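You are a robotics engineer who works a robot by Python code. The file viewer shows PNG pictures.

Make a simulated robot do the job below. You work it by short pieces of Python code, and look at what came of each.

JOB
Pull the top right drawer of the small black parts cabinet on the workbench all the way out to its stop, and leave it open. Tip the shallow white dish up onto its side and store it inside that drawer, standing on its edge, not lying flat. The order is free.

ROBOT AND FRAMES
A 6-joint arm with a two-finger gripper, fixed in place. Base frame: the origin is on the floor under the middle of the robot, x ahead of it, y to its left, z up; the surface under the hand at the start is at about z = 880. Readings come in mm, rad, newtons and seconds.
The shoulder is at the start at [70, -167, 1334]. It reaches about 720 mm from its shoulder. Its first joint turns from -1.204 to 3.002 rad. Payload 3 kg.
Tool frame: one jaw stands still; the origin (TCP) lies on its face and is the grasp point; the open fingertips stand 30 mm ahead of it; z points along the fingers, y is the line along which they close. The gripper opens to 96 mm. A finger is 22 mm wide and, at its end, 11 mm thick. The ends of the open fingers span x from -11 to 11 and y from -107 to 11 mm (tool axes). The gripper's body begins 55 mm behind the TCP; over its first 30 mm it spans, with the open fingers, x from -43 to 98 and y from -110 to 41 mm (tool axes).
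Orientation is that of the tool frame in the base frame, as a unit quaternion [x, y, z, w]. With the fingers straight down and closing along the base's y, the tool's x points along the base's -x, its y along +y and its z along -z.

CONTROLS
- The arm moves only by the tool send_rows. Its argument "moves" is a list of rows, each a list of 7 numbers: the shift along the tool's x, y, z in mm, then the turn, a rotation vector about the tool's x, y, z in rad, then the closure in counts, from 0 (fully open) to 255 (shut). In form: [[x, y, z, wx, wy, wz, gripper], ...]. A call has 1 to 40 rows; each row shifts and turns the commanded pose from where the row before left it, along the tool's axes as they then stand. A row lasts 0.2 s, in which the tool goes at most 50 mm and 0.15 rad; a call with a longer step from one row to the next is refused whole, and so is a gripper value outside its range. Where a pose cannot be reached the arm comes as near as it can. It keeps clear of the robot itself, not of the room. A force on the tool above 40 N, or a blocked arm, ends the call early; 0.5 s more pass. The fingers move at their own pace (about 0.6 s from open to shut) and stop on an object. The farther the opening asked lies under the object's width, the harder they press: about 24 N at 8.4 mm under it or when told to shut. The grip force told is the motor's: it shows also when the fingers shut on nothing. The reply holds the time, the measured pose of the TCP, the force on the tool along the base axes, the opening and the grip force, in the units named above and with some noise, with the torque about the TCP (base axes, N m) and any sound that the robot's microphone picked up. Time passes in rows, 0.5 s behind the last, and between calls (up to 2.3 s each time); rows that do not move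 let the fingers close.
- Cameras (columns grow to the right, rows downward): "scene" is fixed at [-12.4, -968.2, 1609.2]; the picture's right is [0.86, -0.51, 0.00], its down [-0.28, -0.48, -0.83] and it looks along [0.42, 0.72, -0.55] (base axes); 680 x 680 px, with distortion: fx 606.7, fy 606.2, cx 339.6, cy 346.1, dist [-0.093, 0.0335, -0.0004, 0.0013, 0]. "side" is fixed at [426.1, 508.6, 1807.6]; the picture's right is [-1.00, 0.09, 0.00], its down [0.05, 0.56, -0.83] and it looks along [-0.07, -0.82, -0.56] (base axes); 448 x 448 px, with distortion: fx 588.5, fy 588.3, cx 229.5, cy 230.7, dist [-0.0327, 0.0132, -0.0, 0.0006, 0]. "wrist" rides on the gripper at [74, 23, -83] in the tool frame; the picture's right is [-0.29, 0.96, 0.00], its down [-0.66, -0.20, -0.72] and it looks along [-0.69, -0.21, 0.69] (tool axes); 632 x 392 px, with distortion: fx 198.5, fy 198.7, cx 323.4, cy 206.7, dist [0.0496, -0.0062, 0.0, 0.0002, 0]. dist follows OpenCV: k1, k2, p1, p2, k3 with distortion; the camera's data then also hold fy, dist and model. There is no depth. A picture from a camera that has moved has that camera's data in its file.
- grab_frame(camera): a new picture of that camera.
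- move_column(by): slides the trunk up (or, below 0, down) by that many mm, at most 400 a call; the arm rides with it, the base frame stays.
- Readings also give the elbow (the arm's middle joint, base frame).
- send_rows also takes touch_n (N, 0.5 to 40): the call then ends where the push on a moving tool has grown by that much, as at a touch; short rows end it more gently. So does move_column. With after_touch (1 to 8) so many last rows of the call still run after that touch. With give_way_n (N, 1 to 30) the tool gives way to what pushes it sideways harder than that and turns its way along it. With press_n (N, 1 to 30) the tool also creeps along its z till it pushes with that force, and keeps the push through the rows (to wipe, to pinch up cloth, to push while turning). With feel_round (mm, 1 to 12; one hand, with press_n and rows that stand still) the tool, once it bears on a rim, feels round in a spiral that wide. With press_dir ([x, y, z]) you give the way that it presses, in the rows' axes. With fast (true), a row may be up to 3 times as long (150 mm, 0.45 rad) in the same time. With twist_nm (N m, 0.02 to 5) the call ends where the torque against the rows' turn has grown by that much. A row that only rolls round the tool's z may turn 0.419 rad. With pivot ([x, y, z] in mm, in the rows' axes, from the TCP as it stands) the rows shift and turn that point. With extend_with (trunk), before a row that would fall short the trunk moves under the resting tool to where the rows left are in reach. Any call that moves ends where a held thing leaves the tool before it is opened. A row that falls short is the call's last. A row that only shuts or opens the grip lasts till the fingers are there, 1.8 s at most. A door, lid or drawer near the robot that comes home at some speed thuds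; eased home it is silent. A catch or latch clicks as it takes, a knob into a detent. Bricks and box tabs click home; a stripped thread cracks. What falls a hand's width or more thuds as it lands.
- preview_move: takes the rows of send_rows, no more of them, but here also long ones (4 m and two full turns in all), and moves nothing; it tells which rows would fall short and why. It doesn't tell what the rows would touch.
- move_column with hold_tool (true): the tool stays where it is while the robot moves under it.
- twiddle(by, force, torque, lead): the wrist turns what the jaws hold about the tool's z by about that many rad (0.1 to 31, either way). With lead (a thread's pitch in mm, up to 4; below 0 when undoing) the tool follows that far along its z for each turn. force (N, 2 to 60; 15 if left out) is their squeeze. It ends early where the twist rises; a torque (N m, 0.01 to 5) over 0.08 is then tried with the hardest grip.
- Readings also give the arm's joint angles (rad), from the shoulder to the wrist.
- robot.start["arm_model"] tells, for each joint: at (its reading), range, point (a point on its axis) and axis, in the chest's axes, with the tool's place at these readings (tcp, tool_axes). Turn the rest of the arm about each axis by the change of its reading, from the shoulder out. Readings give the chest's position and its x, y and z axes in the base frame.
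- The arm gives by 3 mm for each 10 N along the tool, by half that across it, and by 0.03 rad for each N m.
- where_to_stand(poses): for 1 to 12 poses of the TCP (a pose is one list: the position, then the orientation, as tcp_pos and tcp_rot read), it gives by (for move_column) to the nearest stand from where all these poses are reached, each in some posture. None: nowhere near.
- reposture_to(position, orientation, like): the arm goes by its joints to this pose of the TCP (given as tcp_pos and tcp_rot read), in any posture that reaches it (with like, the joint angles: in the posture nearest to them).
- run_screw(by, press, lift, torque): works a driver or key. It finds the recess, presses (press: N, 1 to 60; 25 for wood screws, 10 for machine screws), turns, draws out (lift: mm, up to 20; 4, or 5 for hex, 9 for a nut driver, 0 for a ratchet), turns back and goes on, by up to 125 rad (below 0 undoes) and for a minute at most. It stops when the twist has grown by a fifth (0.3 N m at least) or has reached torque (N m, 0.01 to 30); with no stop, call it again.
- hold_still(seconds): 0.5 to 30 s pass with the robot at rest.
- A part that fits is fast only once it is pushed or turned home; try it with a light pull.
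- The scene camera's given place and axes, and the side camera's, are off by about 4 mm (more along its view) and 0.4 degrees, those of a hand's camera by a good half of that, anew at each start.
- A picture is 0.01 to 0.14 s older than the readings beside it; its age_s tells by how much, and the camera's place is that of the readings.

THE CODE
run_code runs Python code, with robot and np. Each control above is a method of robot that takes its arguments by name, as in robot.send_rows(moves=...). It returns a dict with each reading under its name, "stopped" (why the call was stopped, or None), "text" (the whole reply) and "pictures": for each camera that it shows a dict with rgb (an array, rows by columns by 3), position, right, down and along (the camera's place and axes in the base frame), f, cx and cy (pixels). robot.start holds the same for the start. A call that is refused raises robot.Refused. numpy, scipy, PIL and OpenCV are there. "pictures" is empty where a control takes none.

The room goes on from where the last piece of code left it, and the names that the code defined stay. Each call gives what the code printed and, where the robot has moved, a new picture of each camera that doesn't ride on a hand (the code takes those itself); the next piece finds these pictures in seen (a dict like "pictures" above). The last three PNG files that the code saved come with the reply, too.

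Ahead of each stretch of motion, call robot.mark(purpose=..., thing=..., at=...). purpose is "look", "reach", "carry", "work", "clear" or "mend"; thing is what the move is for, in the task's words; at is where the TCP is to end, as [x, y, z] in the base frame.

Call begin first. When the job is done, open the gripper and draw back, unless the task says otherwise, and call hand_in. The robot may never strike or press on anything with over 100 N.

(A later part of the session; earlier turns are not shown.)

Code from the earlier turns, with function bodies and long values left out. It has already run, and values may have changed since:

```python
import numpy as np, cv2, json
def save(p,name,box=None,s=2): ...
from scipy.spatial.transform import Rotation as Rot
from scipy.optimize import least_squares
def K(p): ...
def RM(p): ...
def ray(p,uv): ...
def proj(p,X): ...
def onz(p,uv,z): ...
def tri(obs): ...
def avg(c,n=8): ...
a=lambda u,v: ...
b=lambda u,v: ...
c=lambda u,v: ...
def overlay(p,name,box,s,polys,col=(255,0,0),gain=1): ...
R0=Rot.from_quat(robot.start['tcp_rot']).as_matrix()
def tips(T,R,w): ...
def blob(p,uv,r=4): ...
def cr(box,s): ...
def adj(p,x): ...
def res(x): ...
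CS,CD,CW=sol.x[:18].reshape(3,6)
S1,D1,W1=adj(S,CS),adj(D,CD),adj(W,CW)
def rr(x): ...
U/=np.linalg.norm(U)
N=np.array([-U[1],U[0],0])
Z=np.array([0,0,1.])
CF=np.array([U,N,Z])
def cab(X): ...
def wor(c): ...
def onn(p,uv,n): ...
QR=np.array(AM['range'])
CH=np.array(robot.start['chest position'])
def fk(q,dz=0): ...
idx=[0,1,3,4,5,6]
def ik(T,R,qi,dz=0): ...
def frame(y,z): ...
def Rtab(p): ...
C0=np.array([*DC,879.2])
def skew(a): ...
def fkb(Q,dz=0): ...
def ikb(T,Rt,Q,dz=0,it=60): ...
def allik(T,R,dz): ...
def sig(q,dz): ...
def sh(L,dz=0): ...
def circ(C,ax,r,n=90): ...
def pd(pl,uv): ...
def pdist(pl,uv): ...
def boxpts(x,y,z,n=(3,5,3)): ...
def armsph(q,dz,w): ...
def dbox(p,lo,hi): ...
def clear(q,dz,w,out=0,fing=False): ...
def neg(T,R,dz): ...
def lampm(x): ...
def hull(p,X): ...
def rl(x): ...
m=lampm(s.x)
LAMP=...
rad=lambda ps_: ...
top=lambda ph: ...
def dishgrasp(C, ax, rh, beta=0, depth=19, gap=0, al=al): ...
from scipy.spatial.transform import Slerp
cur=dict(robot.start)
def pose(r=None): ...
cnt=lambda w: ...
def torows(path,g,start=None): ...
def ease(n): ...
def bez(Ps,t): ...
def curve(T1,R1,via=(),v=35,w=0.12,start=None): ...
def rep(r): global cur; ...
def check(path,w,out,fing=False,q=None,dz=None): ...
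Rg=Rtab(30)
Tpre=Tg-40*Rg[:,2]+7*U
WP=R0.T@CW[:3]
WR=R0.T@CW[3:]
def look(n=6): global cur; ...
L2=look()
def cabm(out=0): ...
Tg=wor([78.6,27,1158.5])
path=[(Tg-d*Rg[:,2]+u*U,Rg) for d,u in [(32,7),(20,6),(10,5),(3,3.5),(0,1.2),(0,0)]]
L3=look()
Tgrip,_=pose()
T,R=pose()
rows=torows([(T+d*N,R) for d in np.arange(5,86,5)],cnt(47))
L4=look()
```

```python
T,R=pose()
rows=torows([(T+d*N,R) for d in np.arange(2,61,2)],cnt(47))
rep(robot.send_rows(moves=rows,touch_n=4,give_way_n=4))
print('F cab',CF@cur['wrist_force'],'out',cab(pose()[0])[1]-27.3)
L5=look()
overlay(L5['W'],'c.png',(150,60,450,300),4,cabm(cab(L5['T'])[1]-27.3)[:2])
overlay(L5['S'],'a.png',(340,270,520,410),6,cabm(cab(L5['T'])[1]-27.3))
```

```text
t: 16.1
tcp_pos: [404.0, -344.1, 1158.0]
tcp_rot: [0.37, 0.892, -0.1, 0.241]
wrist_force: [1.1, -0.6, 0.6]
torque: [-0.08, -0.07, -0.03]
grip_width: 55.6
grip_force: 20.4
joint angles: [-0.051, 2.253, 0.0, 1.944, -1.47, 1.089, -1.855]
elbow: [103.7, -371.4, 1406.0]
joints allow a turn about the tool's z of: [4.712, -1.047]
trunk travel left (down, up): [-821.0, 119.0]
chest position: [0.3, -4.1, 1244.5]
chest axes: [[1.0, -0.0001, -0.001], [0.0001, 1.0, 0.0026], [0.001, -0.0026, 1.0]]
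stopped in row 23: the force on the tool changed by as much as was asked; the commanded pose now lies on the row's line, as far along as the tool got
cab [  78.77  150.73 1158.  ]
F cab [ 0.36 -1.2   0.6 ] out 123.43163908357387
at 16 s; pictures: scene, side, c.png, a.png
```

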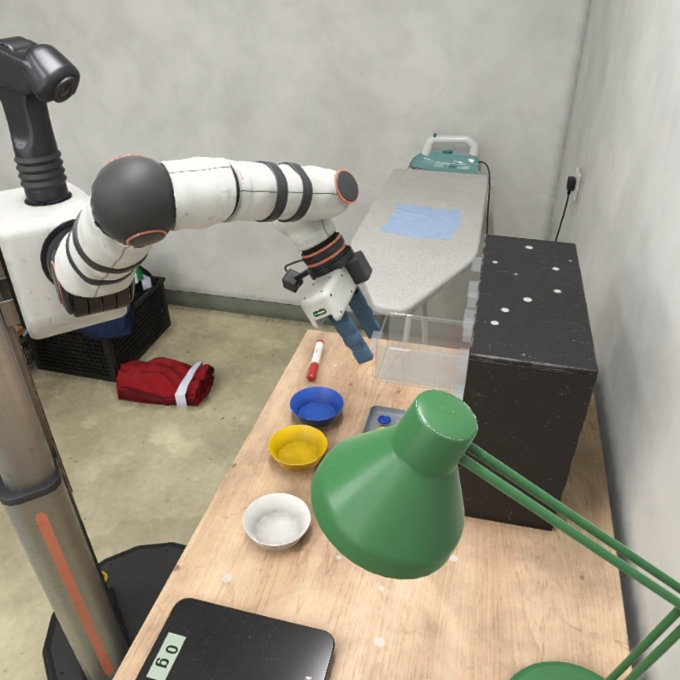

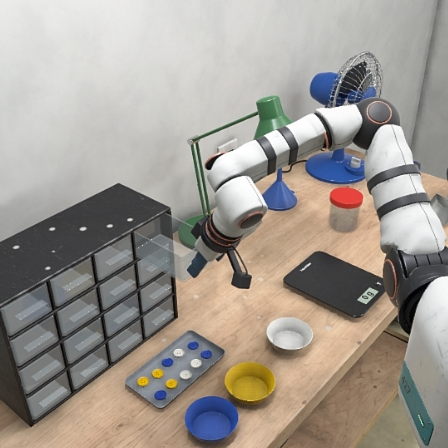

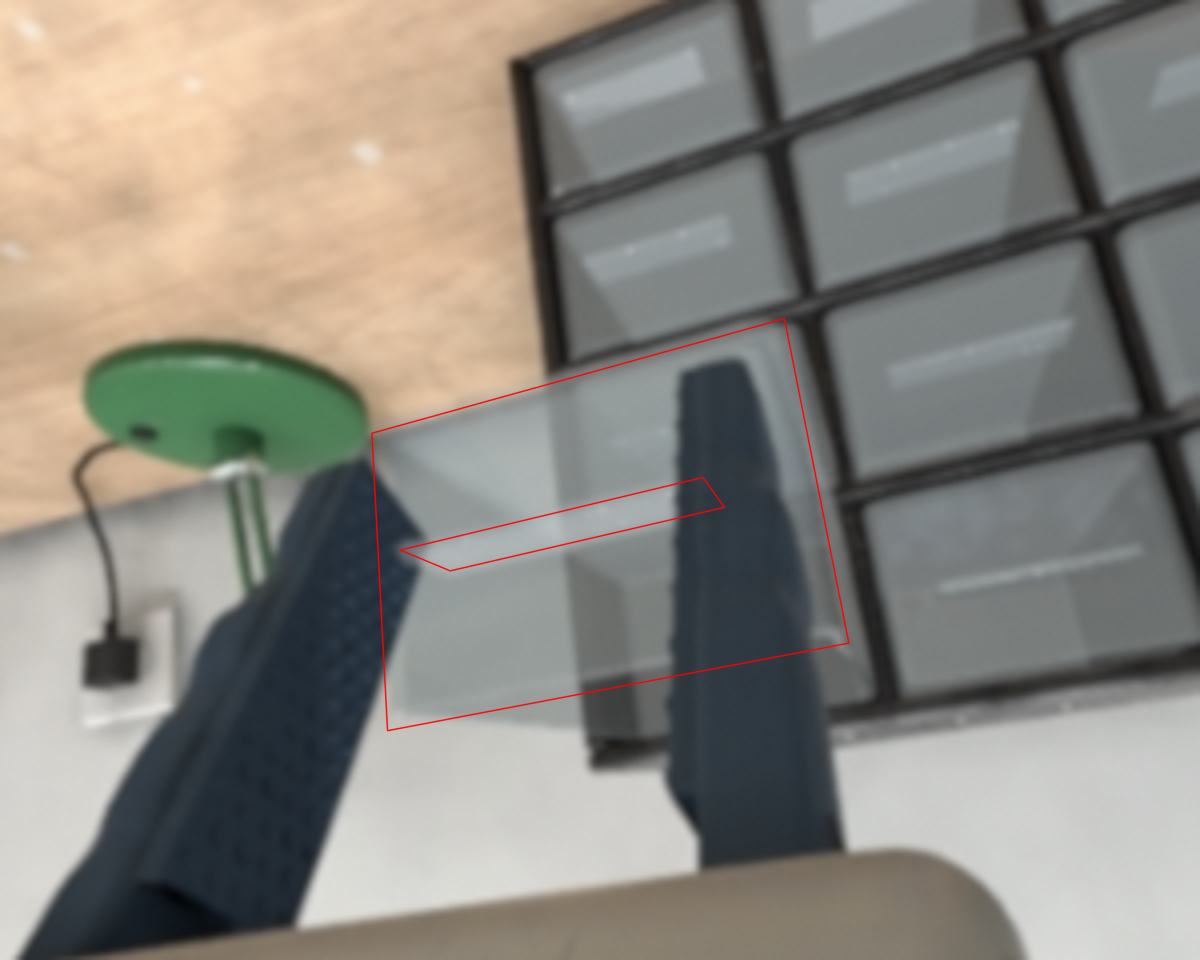

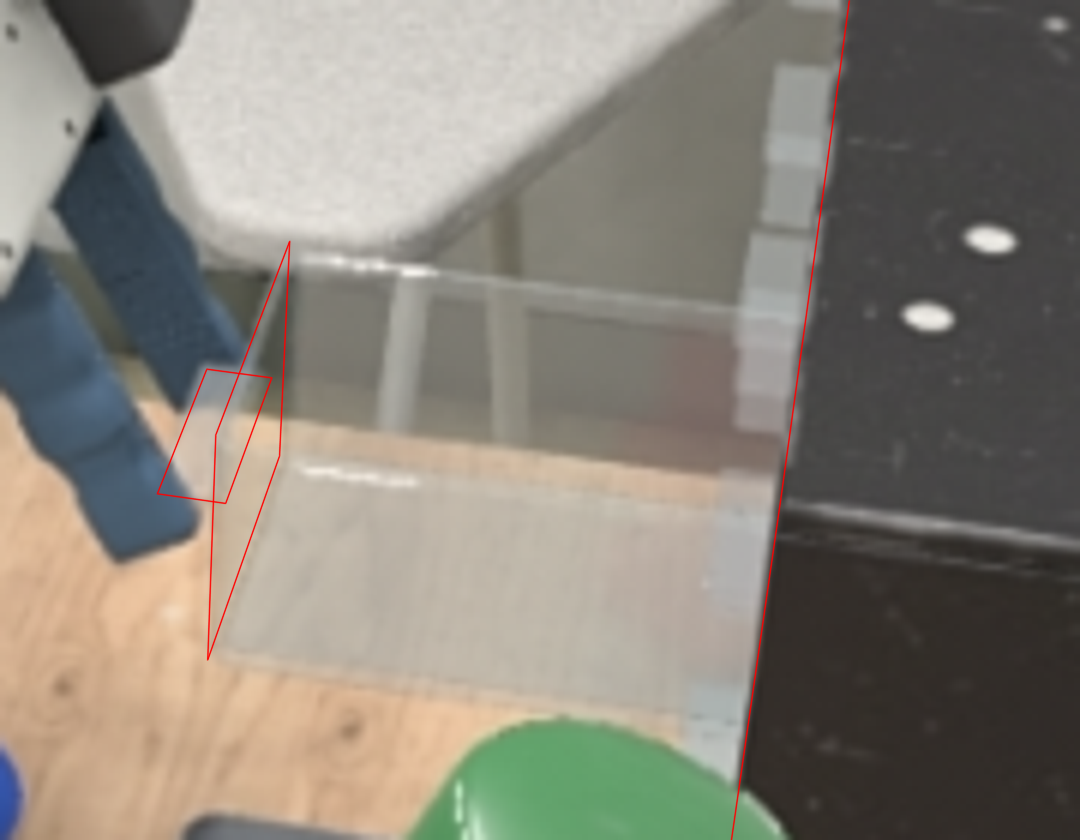

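```python
L5=look(16)
def enh(p,name,box,s,lo,hi):
    save(np.clip((np.asarray(p['rgb'])-lo)*255/(hi-lo),0,255),name,box,s)
enh(L5['S'],'a.png',(360,295,485,405),9,80,230)
enh(L5['D'],'b.png',(120,200,220,295),11,50,220)
enh(L5['W'],'c.png',(225,125,385,265),8,60,200)
```

```text
at 16 s; pictures: a.png, b.png, c.png
```

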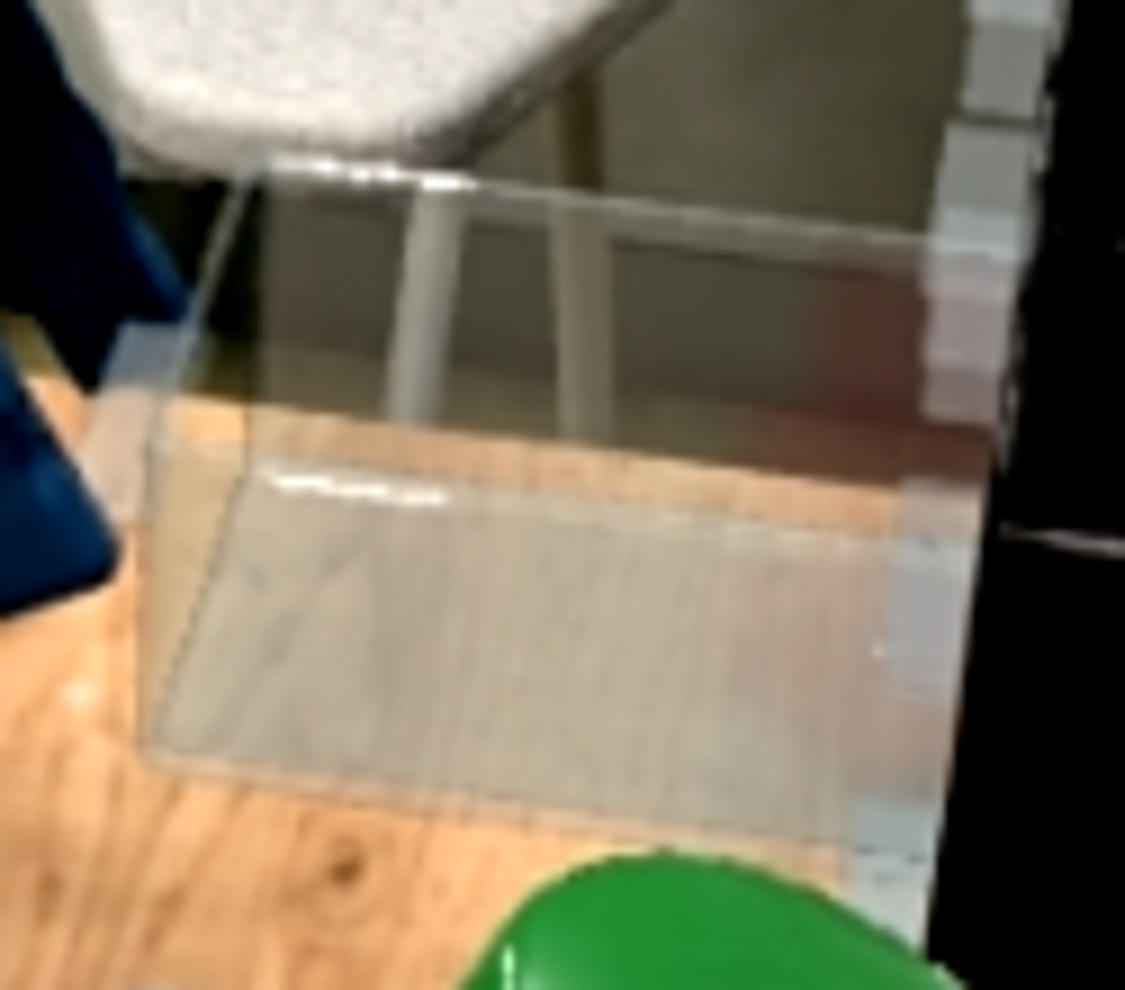

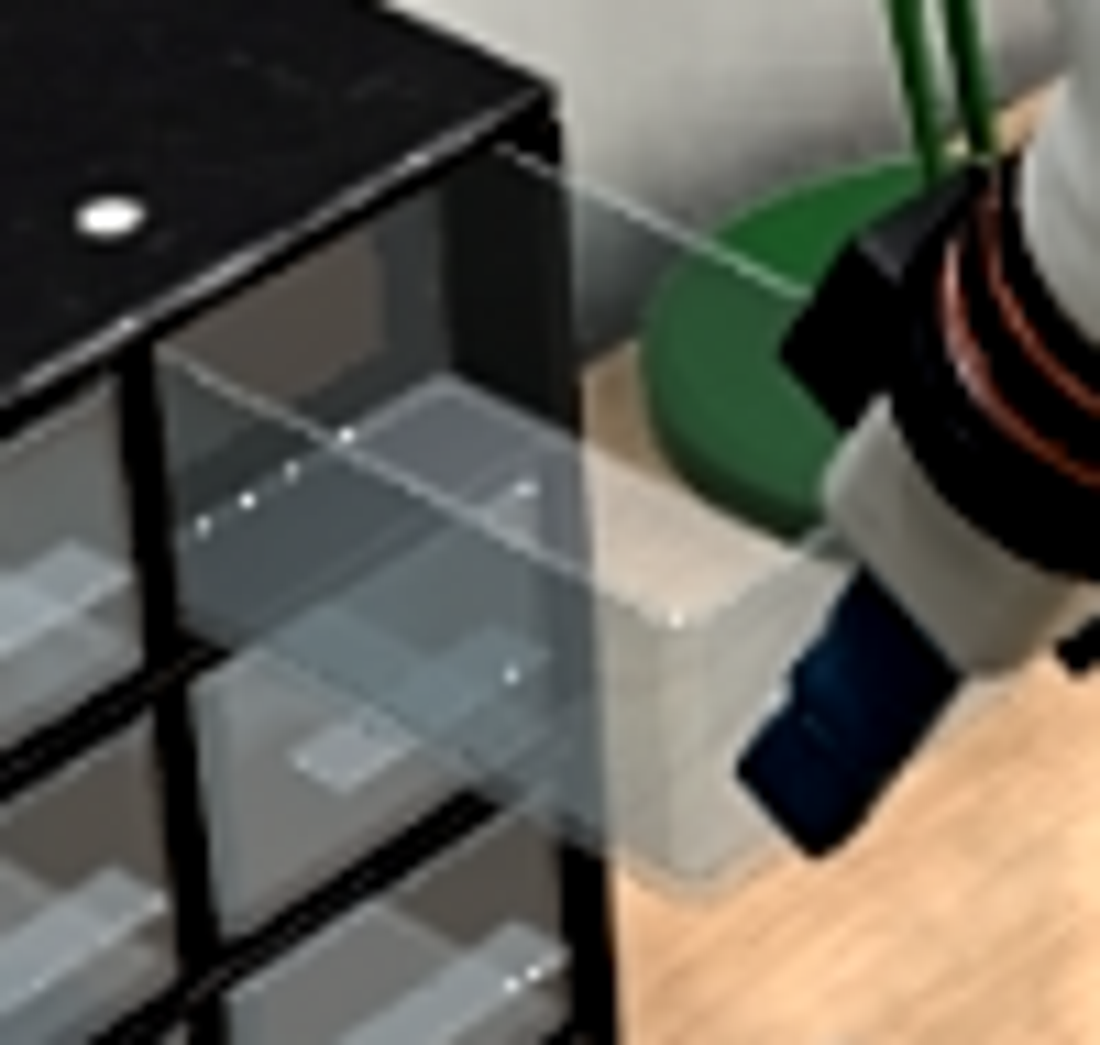

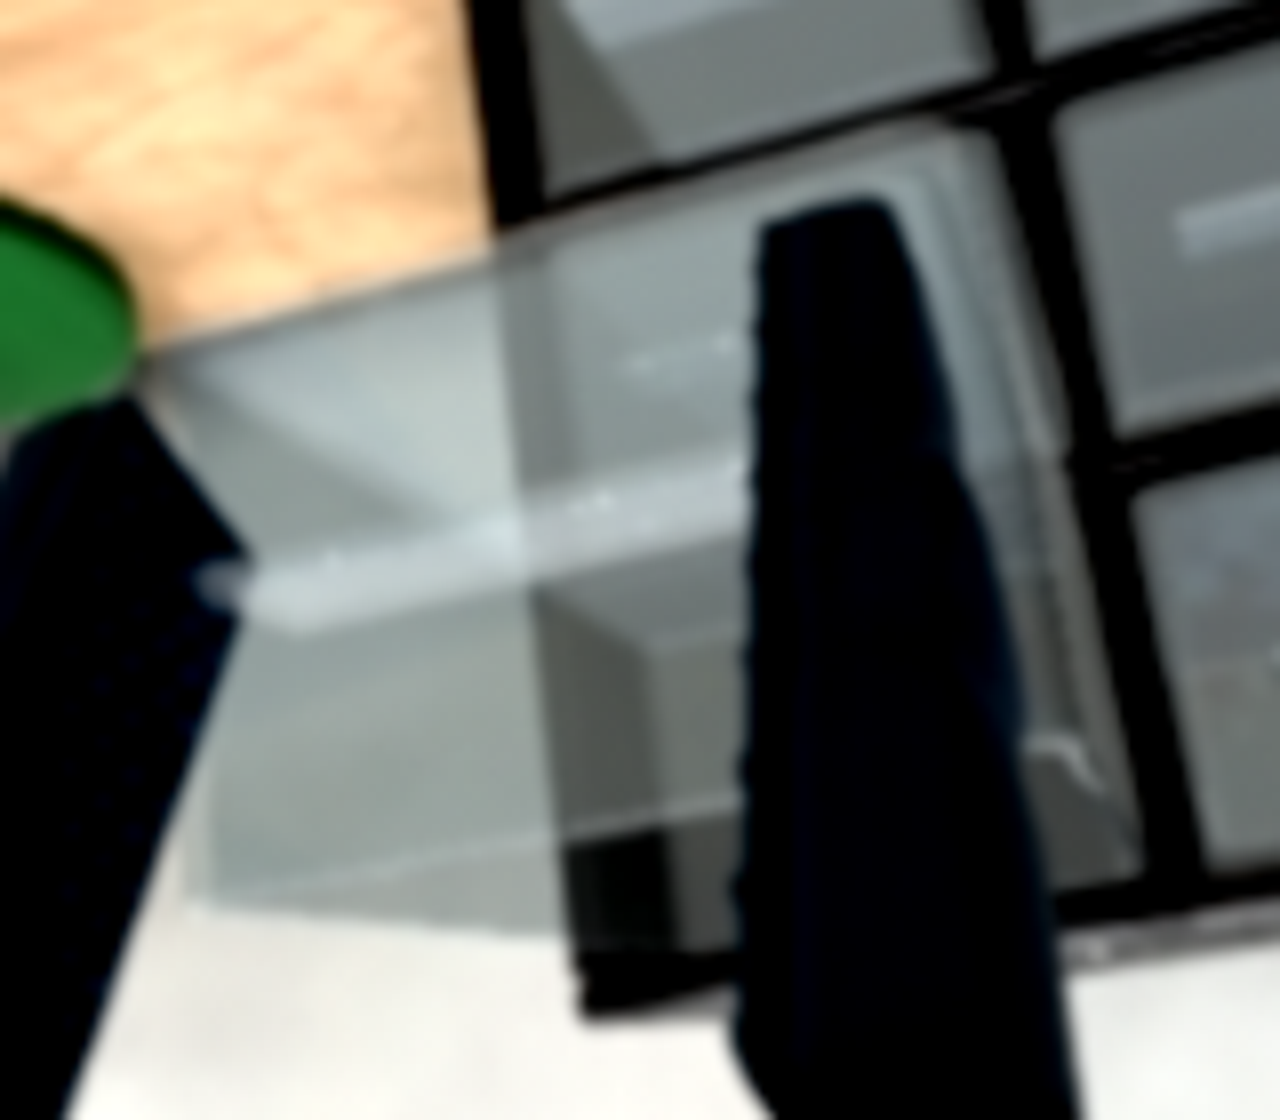

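```python
ea=cr((360,295),9);eb=cr((120,200),11);ec=cr((225,125),8)
def lineN(obs):
    def f(x):
        r=[]
        for p,uv in obs:
            l=proj(p,wor([[x[0],n,x[1]] for n in np.linspace(-40,150,20)]));r.append(pdist(l,uv))
        return r
    s=least_squares(f,[50,1150]);return s.x,s.fun
print('left top',lineN([(S1,ea(300,165)),(S1,ea(450,181)),(S1,ea(900,238)),(D1,eb(200,372)),(D1,eb(450,503)),(D1,eb(560,562))]))
print('right top',lineN([(S1,ea(300,481)),(S1,ea(420,497)),(D1,eb(570,180)),(D1,eb(770,282)),(L5['W'],ec(400,925))]))
print('right bottom',lineN([(S1,ea(300,785)),(S1,ea(700,832)),(D1,eb(620,455)),(D1,eb(500,392))]))
print('back floor',cab(onz(D1,eb(445,372),1110)),cab(onz(D1,eb(246,500),1110)))
print('front top',cab(onz(S1,ea(215,255),1168)),cab(onz(D1,eb(780,575),1168)))
# dish from all wrist pictures so far
def dishm(C,ax): return [circ(C+30*np.array(ax),ax,50.5),circ(C+2*np.array(ax),ax,35)]
BETA=8;PSI=260
Td,Rd=dishgrasp(C0,Z,rad(PSI),BETA)
Tdp=Td-45*Rd[:,2]+8*Rd[:,1]
print(cab(Td),cab(Tdp))
T,R=pose()
p0=[(T+1.5*U,R),(T+5*U+4*N,R),(T+6*U+18*N,R)]
p1=curve(Tdp,Rd,via=[wor([85,290,1170]),wor([-150,300,1140]),wor([-125,165,1040])],start=p0[-1],v=40,w=0.14)
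print(len(p1),robot.preview_move(moves=torows(p0+p1,cnt(70)))['text'])
for pp in p1: print(cab(pp[0]))
check(p0+p1,60,124,True)
```

```text
left top (array([  94.31, 1167.19]), array([-0.23,  0.1 ,  0.13,  0.15, -0.08, -0.07]))
right top (array([   6.59, 1165.56]), array([-0.21, -0.15,  0.26,  0.59, -0.54]))
right bottom (array([   8.67, 1109.55]), array([-0.69,  0.68,  0.03, -0.03]))
back floor [  11.04  -22.52 1110.  ] [  64.05  -20.57 1110.  ]
front top [  61.73  123.06 1168.  ] [  73.91  126.78 1168.  ]
[-106.75  186.92  918.86] [-105.29  159.13  955.12]
16 would fall short: row 9, 10, 11, 12 (row 9: joint 5 at its end (1 is at the shoulder); short by 33.0 mm and 0.14 rad; another posture of the arm reaches the last pose; with extend_with the robot looks for a place from which the rows are in reach)
[  84.01  179.9  1159.  ]
[  78.33  199.93 1160.1 ]
[  61.55  224.14 1159.43]
[  38.05  241.34 1155.85]
[  10.95  251.73 1149.28]
[ -17.06  255.68 1139.74]
[ -43.79  253.76 1127.29]
[ -67.53  246.74 1112.07]
[ -87.03  235.57 1094.31]
[-101.53  221.4  1074.28]
[-110.72  205.56 1052.34]
[-114.8   189.6  1028.93]
[-114.42  175.23 1004.53]
[-110.71  164.37  979.71]
[-107.17  160.12  963.25]
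[-105.29  159.13  955.12]
-0.07 2.25 1.93 -1.47 1.08 -1.86 e0.0 s-0.28 {'cab': (126, 'finger'), 'drawer': (-14, 'finger'), 'lamp': (225, 'body'), 'bench': (248, 'finger')}
-0.08 2.28 1.94 -1.45 1.06 -1.85 e0.0 s-0.29 {'cab': (130, 'finger'), 'drawer': (-10, 'finger'), 'lamp': (230, 'body'), 'bench': (248, 'finger')}
-0.05 2.29 1.99 -1.45 1.07 -1.80 e0.0 s-0.28 {'cab': (144, 'finger'), 'drawer': (4, 'finger'), 'lamp': (236, 'body'), 'bench': (248, 'finger')}
-0.05 2.33 2.01 -1.42 1.08 -1.75 e0.0 s-0.29 {'cab': (155, 'finger'), 'drawer': (15, 'finger'), 'lamp': (242, 'body'), 'bench': (248, 'finger')}
-0.02 2.36 2.06 -1.37 1.12 -1.66 e0.0 s-0.29 {'cab': (175, 'finger'), 'drawer': (35, 'finger'), 'lamp': (252, 'body'), 'bench': (249, 'finger')}
0.04 2.30 2.12 -1.35 1.25 -1.54 e0.0 s-0.25 {'cab': (200, 'finger'), 'drawer': (60, 'finger'), 'lamp': (261, 'body'), 'bench': (248, 'finger')}
0.14 2.12 2.16 -1.41 1.47 -1.42 e0.0 s-0.18 {'cab': (218, 'finger'), 'drawer': (78, 'finger'), 'lamp': (237, 'upper'), 'bench': (245, 'finger')}
0.37 1.65 2.18 -1.62 1.98 -1.33 e12.4 s-0.01 {'cab': (221, 'body'), 'drawer': (89, 'finger'), 'lamp': (162, 'upper'), 'bench': (238, 'finger')}
0.16 1.95 2.16 -1.43 1.67 -1.19 e42.0 s-0.13 {'cab': (223, 'body'), 'drawer': (89, 'body'), 'lamp': (202, 'upper'), 'bench': (230, 'finger')}
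0.08 1.95 2.12 -1.41 1.65 -1.09 e61.0 s-0.14 {'cab': (218, 'body'), 'drawer': (80, 'body'), 'lamp': (198, 'upper'), 'bench': (215, 'finger')}
-0.03 1.95 2.06 -1.40 1.63 -1.02 e73.8 s-0.15 {'cab': (190, 'wrist'), 'drawer': (70, 'body'), 'lamp': (194, 'upper'), 'bench': (195, 'finger')}
-0.16 1.95 1.96 -1.38 1.57 -0.98 e87.9 s-0.17 {'cab': (153, 'wrist'), 'drawer': (53, 'body'), 'lamp': (188, 'upper'), 'bench': (169, 'finger')}
-0.31 1.95 1.83 -1.34 1.49 -0.99 e96.1 s-0.19 {'cab': (112, 'wrist'), 'drawer': (20, 'wrist'), 'lamp': (173, 'fore'), 'bench': (139, 'finger')}
-0.47 1.95 1.66 -1.27 1.40 -1.05 e91.2 s-0.21 {'cab': (73, 'wrist'), 'drawer': (-15, 'wrist'), 'lamp': (156, 'fore'), 'bench': (108, 'finger')}
-0.13 1.62 1.52 -1.48 1.74 -1.07 e114.9 s-0.03 {'cab': (65, 'wrist'), 'drawer': (-19, 'flange'), 'lamp': (113, 'fore'), 'bench': (129, 'finger')}
-0.32 1.63 1.33 -1.40 1.68 -1.15 e51.8 s-0.05 {'cab': (66, 'wrist'), 'drawer': (-8, 'wrist'), 'lamp': (85, 'fore'), 'bench': (95, 'finger')}
-0.34 1.55 1.16 -1.42 1.69 -1.21 e1.5 s0.00 {'cab': (72, 'wrist'), 'drawer': (36, 'wrist'), 'lamp': (58, 'wrist'), 'bench': (67, 'finger')}
-0.03 1.31 1.06 -1.74 1.88 -1.18 e0.0 s0.14 {'cab': (67, 'wrist'), 'drawer': (40, 'wrist'), 'lamp': (65, 'wrist'), 'bench': (51, 'finger')}
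0.04 1.25 1.01 -1.80 1.91 -1.17 e0.0 s0.16 {'cab': (64, 'wrist'), 'drawer': (41, 'wrist'), 'lamp': (70, 'wrist'), 'bench': (43, 'finger')}
at 16 s; pictures: scene, side
```

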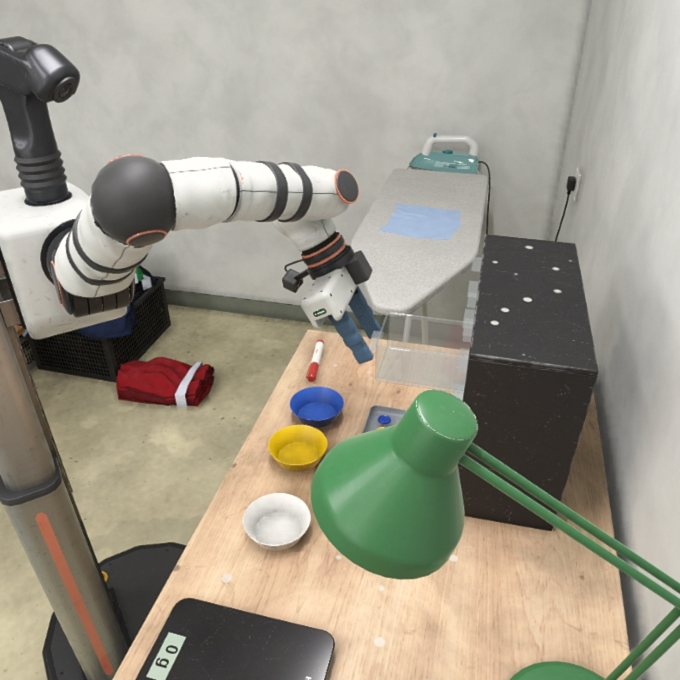

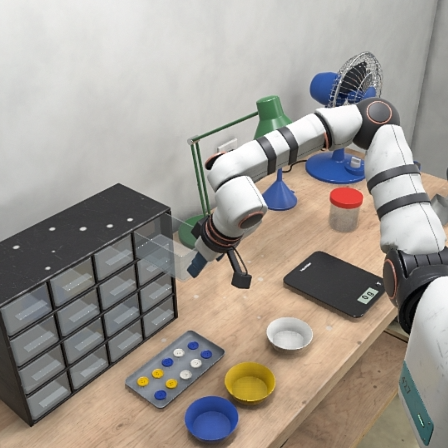

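```python
from scipy.spatial import cKDTree
from scipy.special import comb
LT=cKDTree(LAMP)
YD=cab(onz(D1,b(1000,888),909));print('yellow',YD)
def bodypts(Q,dz,w,held=None):
    t,R,ps,axs=fkb(Q,dz);fe=ps[:,5]-57.5*axs[:,5]
    ls=lambda A_,B_,n:np.linspace(A_,B_,n).transpose(1,0,2)
    tl=lambda p:t[:,None]+np.einsum('nij,kj->nki',R,np.array(p,float))
    L=[(ls(ps[:,2],ps[:,3],4),58),(ls(ps[:,4],fe,7),42),(ls(fe-8*axs[:,5],ps[:,5]+15*axs[:,5],4),45),(ls(ps[:,5],t-115*R[:,:,2],4),38),
       (tl(boxpts((-24,24),(-110,41),(-105,-55),(2,7,2))),0),(tl(boxpts((-43,-43),(-30,25),(-105,-55),(1,2,2))),0),(tl([[80,25,-90]]),24),
       (tl(np.vstack([boxpts((-11,11),(0,11),(-55,30),(2,2,4)),boxpts((-11,11),(-w-11,-w),(-55,30),(2,2,4))])),0)]
    if held is not None: L.append((tl(held),0))
    J=np.concatenate([np.cross(axs,t[:,None]-ps)/200,axs],2)[:,idx]
    sg=np.linalg.svd(J,compute_uv=False)[:,-1]*np.sign(np.linalg.det(J))
    return cab(np.concatenate([l[0] for l in L],1)),np.concatenate([[l[1]]*l[0].shape[1] for l in L]),sg,t,R
def clr(Q,dz,w,held=None):
    p,r,sg,t,R=bodypts(Q,dz,w,held);n,k_=p.shape[:2];p=p.reshape(-1,3)
    ds=[dbox(p,[0,-158,879],[394,15,1180]),dbox(p,[5,0,1107],[97,140,1168]),LT.query(p)[0],p[:,2]-900]
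    return np.stack([(d.reshape(n,k_)-r).min(1) for d in ds],1),sg,t,R
def planj(qa,qb,dz,w,held=None,nc=3,m=45,extra=None):
    ts=np.linspace(0,1,30);d=nc+1;Bm=lambda ts:np.stack([comb(d,i)*ts**i*(1-ts)**(d-i) for i in range(d+1)],1)
    ca,sa,_,_=clr(np.array([qa,qb]),dz,w,held)
    need=np.minimum(m,np.minimum(ca[0]+ts[:,None]*150,ca[1]+(1-ts)[:,None]*150))
    def ctrl(x):
        C=np.zeros((nc,7));C[:,idx]=x.reshape(nc,6);return np.vstack([qa,C,qb])
    def f(x):
        Q=Bm(ts)@ctrl(x);c_,sg,t,R=clr(Q,dz,w,held)
        return np.r_[np.diff(Q,axis=0).ravel()*3,np.diff(t,axis=0).ravel()/50,np.maximum(need-c_,0).ravel()/10,np.maximum(sg+0.13,0)*15,np.maximum(QR[idx,0]+0.1-Q[:,idx],0).ravel()*10,np.maximum(Q[:,idx]-QR[idx,1]+0.1,0).ravel()*10,extra(t,R) if extra else []]
    s=least_squares(f,np.linspace(qa,qb,nc+2)[1:-1][:,idx].ravel(),max_nfev=80)
    return lambda ts:Bm(np.asarray(ts))@ctrl(s.x)
def jpath(fn,dz,start,end,v=40,w=0.135,e0=True,e1=True):
    ts=np.linspace(0,1,400);t,R,_,_=fkb(fn(ts),dz)
    t=t+(1-ts)[:,None]*(start[0]-t[0])+ts[:,None]*(end[0]-t[-1])
    Rr=Rot.from_matrix(R);r0=(Rot.from_matrix(start[1])*Rr[0].inv()).as_rotvec();r1=(Rot.from_matrix(end[1])*Rr[-1].inv()).as_rotvec()
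    Rr=Rot.from_rotvec((1-ts)[:,None]*r0+ts[:,None]*r1)*Rr
    s_=np.r_[0,np.cumsum(np.maximum(np.linalg.norm(np.diff(t,axis=0),axis=1)/v,(Rr[:-1].inv()*Rr[1:]).magnitude()/w))]
    for n in range(1,60):
        vv=np.ones(n)
        if e0: vv=np.minimum(vv,np.arange(1,n+1)/3.)
        if e1: vv=np.minimum(vv,np.arange(n,0,-1)/3.)
        if vv.sum()>=s_[-1]: break
    u=np.interp(np.cumsum(vv)/vv.sum()*s_[-1],s_,ts);sl=Slerp(ts,Rr)
    return [(np.array([np.interp(x,ts,t[:,i]) for i in range(3)]),sl(x).as_matrix()) for x in u]
DZ=cur['chest position'][2]-CH[2]
T,R=pose()
p0=[(T+1.5*U,R),(T+5*U+5*N,R),(T+6*U+22*N+4*Z,R)]
qa=ikb(*p0[-1],np.array(cur['joint angles'])[None],DZ)[0][0];qb=neg(Tdp,Rd,DZ);print(qa,qb)
fn=planj(qa,qb,DZ,66,m=40)
p1=jpath(fn,DZ,p0[-1],(Tdp,Rd),e0=False)
print(len(p1),robot.preview_move(moves=torows(p0+p1,cnt(70)))['text'])
for pp in p1: print(cab(pp[0]))
check(p0+p1,66,124,True)
```

```text
yellow [ 62.56 262.42 909.  ]
[-0.03  2.3   0.    2.   -1.44  1.07 -1.8 ] [-0.89  1.83  0.    1.06 -0.85  1.41 -1.28]
20 every row is in reach
[  64.34  186.46 1161.83]
[  43.19  196.14 1166.14]
[  21.53  199.72 1174.32]
[  -1.43  194.61 1183.76]
[ -28.53  179.12 1188.25]
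[ -60.22  157.67 1179.32]
[ -89.7   140.66 1158.97]
[-116.47  129.56 1131.85]
[-138.79  124.24 1101.6 ]
[-152.57  123.62 1075.36]
[-159.54  125.51 1053.03]
[-161.3   128.83 1033.79]
[-159.04  133.   1017.12]
[-153.77  137.64 1002.66]
[-146.29  142.45  990.14]
[-137.27  147.2   979.32]
[-127.18  151.67  970.  ]
[-116.42  155.69  961.99]
[-109.02  158.06  957.3 ]
[-105.29  159.13  955.12]
-0.07 2.25 1.93 -1.47 1.08 -1.86 e0.0 s-0.28 {'cab': (126, 'finger'), 'drawer': (-14, 'finger'), 'lamp': (225, 'body'), 'bench': (248, 'finger')}
-0.07 2.28 1.94 -1.45 1.06 -1.84 e0.0 s-0.29 {'cab': (131, 'finger'), 'drawer': (-9, 'finger'), 'lamp': (230, 'body'), 'bench': (248, 'finger')}
-0.03 2.30 2.00 -1.44 1.07 -1.80 e0.0 s-0.28 {'cab': (148, 'finger'), 'drawer': (8, 'finger'), 'lamp': (238, 'body'), 'bench': (252, 'finger')}
-0.02 2.30 2.00 -1.39 1.21 -1.82 e0.0 s-0.29 {'cab': (163, 'finger'), 'drawer': (23, 'finger'), 'lamp': (233, 'body'), 'bench': (250, 'finger')}
-0.02 2.29 1.97 -1.34 1.35 -1.87 e0.0 s-0.30 {'cab': (174, 'finger'), 'drawer': (34, 'finger'), 'lamp': (227, 'body'), 'bench': (254, 'finger')}
-0.01 2.26 1.91 -1.31 1.50 -1.95 e0.0 s-0.32 {'cab': (177, 'body'), 'drawer': (40, 'finger'), 'lamp': (216, 'finger'), 'bench': (262, 'finger')}
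-0.02 2.21 1.81 -1.29 1.65 -2.09 e0.0 s-0.33 {'cab': (167, 'body'), 'drawer': (39, 'finger'), 'lamp': (192, 'finger'), 'bench': (271, 'finger')}
-0.04 2.14 1.65 -1.32 1.79 -2.26 e0.0 s-0.32 {'cab': (146, 'body'), 'drawer': (40, 'finger'), 'lamp': (160, 'finger'), 'bench': (277, 'finger')}
-0.08 2.05 1.48 -1.37 1.88 -2.42 e0.0 s-0.29 {'cab': (116, 'body'), 'drawer': (40, 'body'), 'lamp': (126, 'body'), 'bench': (268, 'finger')}
-0.14 1.97 1.33 -1.43 1.91 -2.50 e0.0 s-0.24 {'cab': (98, 'body'), 'drawer': (41, 'body'), 'lamp': (86, 'body'), 'bench': (247, 'finger')}
-0.21 1.91 1.22 -1.48 1.91 -2.52 e0.0 s-0.20 {'cab': (89, 'body'), 'drawer': (49, 'cam'), 'lamp': (55, 'body'), 'bench': (220, 'finger')}
-0.29 1.86 1.13 -1.50 1.87 -2.46 e0.0 s-0.17 {'cab': (74, 'wrist'), 'drawer': (40, 'cam'), 'lamp': (45, 'body'), 'bench': (190, 'finger')}
-0.37 1.83 1.08 -1.49 1.82 -2.37 e0.0 s-0.15 {'cab': (60, 'wrist'), 'drawer': (42, 'cam'), 'lamp': (46, 'body'), 'bench': (164, 'finger')}
-0.44 1.81 1.05 -1.46 1.76 -2.25 e0.0 s-0.14 {'cab': (55, 'wrist'), 'drawer': (41, 'wrist'), 'lamp': (49, 'wrist'), 'bench': (142, 'finger')}
-0.51 1.80 1.04 -1.41 1.71 -2.12 e0.0 s-0.13 {'cab': (56, 'wrist'), 'drawer': (40, 'wrist'), 'lamp': (42, 'wrist'), 'bench': (123, 'finger')}
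-0.58 1.80 1.03 -1.34 1.66 -1.99 e0.0 s-0.13 {'cab': (58, 'wrist'), 'drawer': (40, 'wrist'), 'lamp': (38, 'wrist'), 'bench': (106, 'finger')}
-0.64 1.80 1.03 -1.27 1.61 -1.86 e0.0 s-0.14 {'cab': (60, 'wrist'), 'drawer': (42, 'wrist'), 'lamp': (38, 'wrist'), 'bench': (91, 'finger')}
-0.69 1.80 1.04 -1.19 1.57 -1.73 e0.0 s-0.14 {'cab': (62, 'wrist'), 'drawer': (42, 'wrist'), 'lamp': (42, 'wrist'), 'bench': (79, 'finger')}
-0.75 1.81 1.04 -1.11 1.52 -1.61 e0.0 s-0.15 {'cab': (63, 'wrist'), 'drawer': (42, 'wrist'), 'lamp': (47, 'wrist'), 'bench': (68, 'finger')}
-0.80 1.81 1.05 -1.03 1.48 -1.49 e0.0 s-0.16 {'cab': (63, 'wrist'), 'drawer': (42, 'wrist'), 'lamp': (53, 'fore'), 'bench': (58, 'finger')}
-0.84 1.82 1.05 -0.94 1.45 -1.38 e0.0 s-0.16 {'cab': (63, 'wrist'), 'drawer': (42, 'wrist'), 'lamp': (58, 'fore'), 'bench': (50, 'finger')}
-0.87 1.82 1.06 -0.88 1.42 -1.31 e0.0 s-0.17 {'cab': (63, 'wrist'), 'drawer': (41, 'wrist'), 'lamp': (61, 'fore'), 'bench': (45, 'finger')}
-0.89 1.83 1.06 -0.85 1.41 -1.28 e0.0 s-0.17 {'cab': (63, 'wrist'), 'drawer': (41, 'wrist'), 'lamp': (62, 'fore'), 'bench': (43, 'finger')}
at 16 s; pictures: scene, side
```

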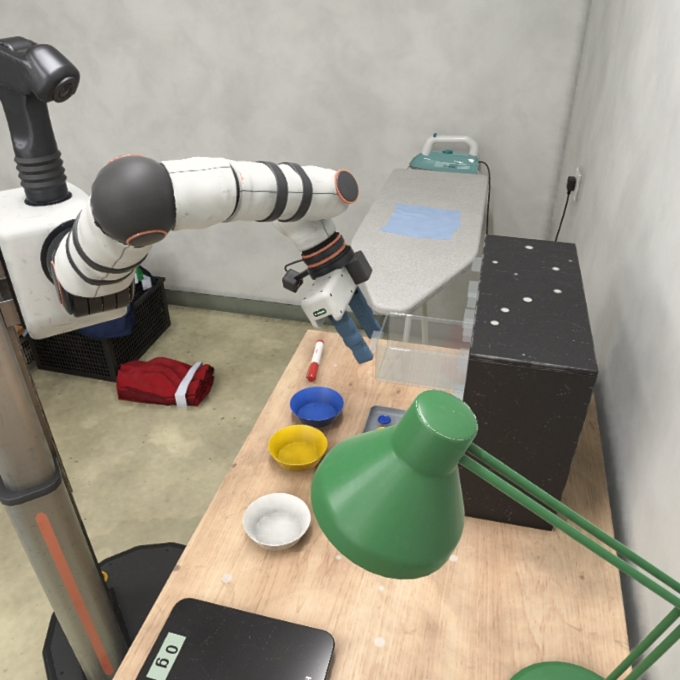

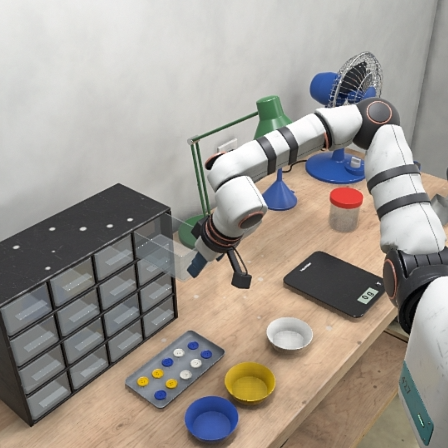

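```python
overlay(L5['D'],'b.png',(230,80,330,180),8,[wor(k_) for k_ in m])
held=(np.vstack([circ(C0+30*Z,Z,50.5,16),circ(C0,Z,36,12)])-Td)@Rd
Tl=Td+25*Z-6*N
Ta,Ra=dishgrasp(wor([80,62,1233]),-U,top(-20),BETA)
qa2=neg(Tl,Rd,DZ);qb2=neg(Ta,Ra,DZ);print(qa2,qb2)
fn2=planj(qa2,qb2,DZ,3,held,m=38)
p2=jpath(fn2,DZ,(Tl,Rd),(Ta,Ra),e0=False)
for pp in p2: print(cab(pp[0]))
check(p2,3,124,True,q=qa2)
print(clr(fn2(np.linspace(0,1,15)),DZ,3,held)[0].T)
```

```text
[-0.73  1.69  0.    1.16 -1.06  1.44 -1.17] [-0.28  1.9   0.    0.91 -0.05  1.43 -2.78]
[-128.76  163.32  969.41]
[-144.81  144.45  999.43]
[-154.94  126.28 1032.33]
[-159.33  109.94 1067.39]
[-156.94   96.02 1103.25]
[-149.87   86.99 1129.71]
[-141.23   80.53 1149.96]
[-131.69   75.21 1167.61]
[-121.54   70.6  1183.99]
[-110.94   66.54 1199.68]
[ -99.96   63.   1214.94]
[ -88.63   59.93 1229.85]
[ -76.93   57.33 1244.38]
[ -64.81   55.15 1258.36]
[ -52.11   53.33 1271.54]
[ -38.6    51.79 1283.48]
[ -23.89   50.37 1293.47]
[  -7.25   48.9  1300.15]
[  12.88   47.2  1300.58]
[  30.13   46.06 1293.55]
[  40.34   45.75 1285.97]
-0.76 1.78 1.08 -1.09 1.52 -1.23 e0.0 s-0.14 {'cab': (67, 'wrist'), 'drawer': (41, 'wrist'), 'lamp': (56, 'fore'), 'bench': (57, 'finger')}
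-0.76 1.86 1.00 -1.11 1.60 -1.29 e0.0 s-0.17 {'cab': (54, 'wrist'), 'drawer': (39, 'wrist'), 'lamp': (42, 'wrist'), 'bench': (87, 'finger')}
-0.74 1.91 0.91 -1.14 1.68 -1.37 e0.0 s-0.18 {'cab': (46, 'wrist'), 'drawer': (41, 'wrist'), 'lamp': (38, 'wrist'), 'bench': (120, 'finger')}
-0.70 1.95 0.82 -1.15 1.75 -1.46 e0.0 s-0.18 {'cab': (55, 'cam'), 'drawer': (40, 'cam'), 'lamp': (39, 'wrist'), 'bench': (155, 'finger')}
-0.63 1.97 0.73 -1.13 1.80 -1.58 e0.0 s-0.18 {'cab': (49, 'cam'), 'drawer': (40, 'cam'), 'lamp': (48, 'wrist'), 'bench': (191, 'finger')}
-0.56 1.98 0.68 -1.08 1.83 -1.69 e0.0 s-0.17 {'cab': (46, 'cam'), 'drawer': (41, 'cam'), 'lamp': (48, 'wrist'), 'bench': (217, 'finger')}
-0.50 1.98 0.64 -1.03 1.85 -1.77 e0.0 s-0.16 {'cab': (58, 'cam'), 'drawer': (56, 'cam'), 'lamp': (42, 'wrist'), 'bench': (239, 'finger')}
-0.46 1.98 0.62 -0.97 1.85 -1.85 e0.0 s-0.16 {'cab': (77, 'cam'), 'drawer': (76, 'cam'), 'lamp': (39, 'wrist'), 'bench': (256, 'finger')}
-0.42 1.98 0.60 -0.91 1.85 -1.92 e0.0 s-0.15 {'cab': (98, 'cam'), 'drawer': (98, 'cam'), 'lamp': (38, 'wrist'), 'bench': (272, 'finger')}
-0.38 1.98 0.59 -0.84 1.84 -1.99 e0.0 s-0.15 {'cab': (112, 'finger'), 'drawer': (98, 'finger'), 'lamp': (40, 'wrist'), 'bench': (288, 'finger')}
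-0.35 1.98 0.58 -0.78 1.83 -2.06 e0.0 s-0.15 {'cab': (99, 'finger'), 'drawer': (87, 'finger'), 'lamp': (41, 'wrist'), 'bench': (304, 'finger')}
-0.32 1.98 0.58 -0.71 1.82 -2.13 e0.0 s-0.15 {'cab': (91, 'finger'), 'drawer': (79, 'finger'), 'lamp': (43, 'wrist'), 'bench': (318, 'finger')}
-0.30 1.98 0.59 -0.63 1.80 -2.20 e0.0 s-0.15 {'cab': (87, 'finger'), 'drawer': (78, 'finger'), 'lamp': (45, 'wrist'), 'bench': (331, 'finger')}
-0.28 1.98 0.60 -0.56 1.78 -2.26 e0.0 s-0.15 {'cab': (83, 'finger'), 'drawer': (82, 'finger'), 'lamp': (47, 'wrist'), 'bench': (338, 'upper')}
-0.26 1.98 0.62 -0.49 1.75 -2.33 e0.0 s-0.15 {'cab': (85, 'finger'), 'drawer': (86, 'finger'), 'lamp': (48, 'wrist'), 'bench': (338, 'upper')}
-0.25 1.97 0.64 -0.41 1.71 -2.41 e0.0 s-0.15 {'cab': (91, 'finger'), 'drawer': (88, 'finger'), 'lamp': (49, 'wrist'), 'bench': (337, 'upper')}
-0.24 1.97 0.68 -0.33 1.67 -2.48 e0.0 s-0.15 {'cab': (94, 'finger'), 'drawer': (91, 'finger'), 'lamp': (49, 'wrist'), 'bench': (337, 'upper')}
-0.24 1.96 0.72 -0.24 1.62 -2.56 e0.0 s-0.16 {'cab': (99, 'finger'), 'drawer': (97, 'finger'), 'lamp': (51, 'wrist'), 'bench': (336, 'upper')}
-0.25 1.94 0.79 -0.15 1.54 -2.66 e0.0 s-0.16 {'cab': (99, 'finger'), 'drawer': (99, 'finger'), 'lamp': (56, 'wrist'), 'bench': (335, 'upper')}
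-0.27 1.92 0.86 -0.08 1.48 -2.73 e0.0 s-0.17 {'cab': (93, 'finger'), 'drawer': (93, 'finger'), 'lamp': (65, 'wrist'), 'bench': (333, 'upper')}
-0.28 1.90 0.91 -0.05 1.43 -2.78 e0.0 s-0.17 {'cab': (87, 'body'), 'drawer': (79, 'body'), 'lamp': (69, 'wrist'), 'bench': (332, 'upper')}
[[ 70.08  54.15  43.07  40.04  44.48  40.55  38.21  57.    92.96  91.56  76.46  59.21  45.42  37.46  21.83]
 [ 40.84  38.41  36.92  42.29  38.    37.72  39.97  63.7   88.55  68.86  56.91  47.38  34.42  30.69  14.63]
 [ 72.44  53.17  39.73  36.96  40.2   47.65  48.15  40.19  38.47  41.33  45.22  47.87  49.3   54.09  68.95]
 [  4.2   31.55  62.24  93.7  124.32 153.26 179.23 199.15 217.11 236.68 258.99 281.86 295.67 298.69 282.63]]
at 16 s; pictures: b.png
```

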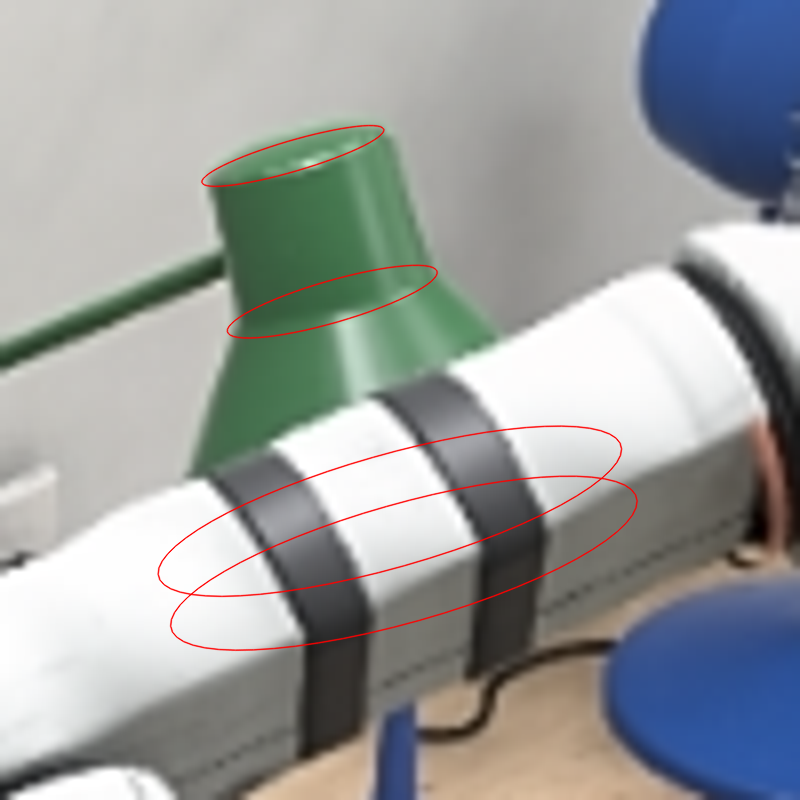

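```python
robot.mark(purpose='clear',thing='top right drawer of the parts cabinet',at=p0[-1][0].tolist())
rep(robot.send_rows(moves=[[0,0,0,0,0,0,cnt(67)]]+torows(p0,cnt(67))))
if not cur['stopped']:
    robot.mark(purpose='reach',thing='shallow white dish',at=Td.tolist())
    p1=jpath(fn,DZ,pose(),(Tdp,Rd),v=34)
    gs=[cnt(67)]*2+[cnt(24)]*(len(p1)-2)
    rep(robot.send_rows(moves=torows(p1,gs)));print(cab(Tdp),Rot.from_matrix(pose()[1].T@Rd).as_rotvec()*1000)
L6=look()
overlay(L6['W'],'c.png',(120,20,480,300),3.5,dishm(C0,Z)+tips(L6['T'],L6['R'],L6['w']))
overlay(L6['S'],'a.png',(220,420,380,570),6,dishm(C0,Z)+tips(L6['T'],L6['R'],L6['w']))
overlay(L6['D'],'b.png',(220,260,330,370),8,dishm(C0,Z)+tips(L6['T'],L6['R'],L6['w']))
```

```text
t: 18.1
tcp_pos: [390.3, -323.2, 1163.5]
tcp_rot: [0.369, 0.892, -0.1, 0.241]
wrist_force: [0.3, -0.2, -0.2]
torque: [-0.01, 0.02, 0.02]
grip_width: 67.8
grip_force: 0.1
joint angles: [-0.023, 2.318, 0.0, 2.018, -1.429, 1.075, -1.792]
elbow: [100.8, -359.4, 1420.1]
joints allow a turn about the tool's z of: [4.712, -1.222]
trunk travel left (down, up): [-821.0, 119.0]
chest position: [-0.5, -3.2, 1244.6]
chest axes: [[1.0, 0.0, -0.0001], [0.0, 1.0, 0.0021], [0.0001, -0.0021, 1.0]]
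cab [  83.8   175.21 1163.5 ]
t: 23.0
tcp_pos: [268.7, -467.6, 954.3]
tcp_rot: [0.921, 0.306, -0.132, -0.2]
wrist_force: [0.2, 0.4, -0.2]
torque: [0.02, 0.01, -0.01]
grip_width: 23.8
grip_force: 0.1
joint angles: [-0.859, 1.813, 0.0, 1.077, -0.881, 1.417, -1.257]
elbow: [136.2, -421.8, 1263.6]
joints allow a turn about the tool's z of: [4.189, -1.745]
trunk travel left (down, up): [-821.0, 119.0]
chest position: [-0.1, -3.4, 1244.5]
chest axes: [[1.0, 0.0, -0.0001], [0.0, 1.0, 0.0031], [0.0001, -0.0031, 1.0]]
cab [-104.25  158.64  954.3 ]
[-105.29  159.13  955.12] [-1.83 -3.58  0.98]
at 23 s; pictures: scene, side, c.png, a.png, b.png
```

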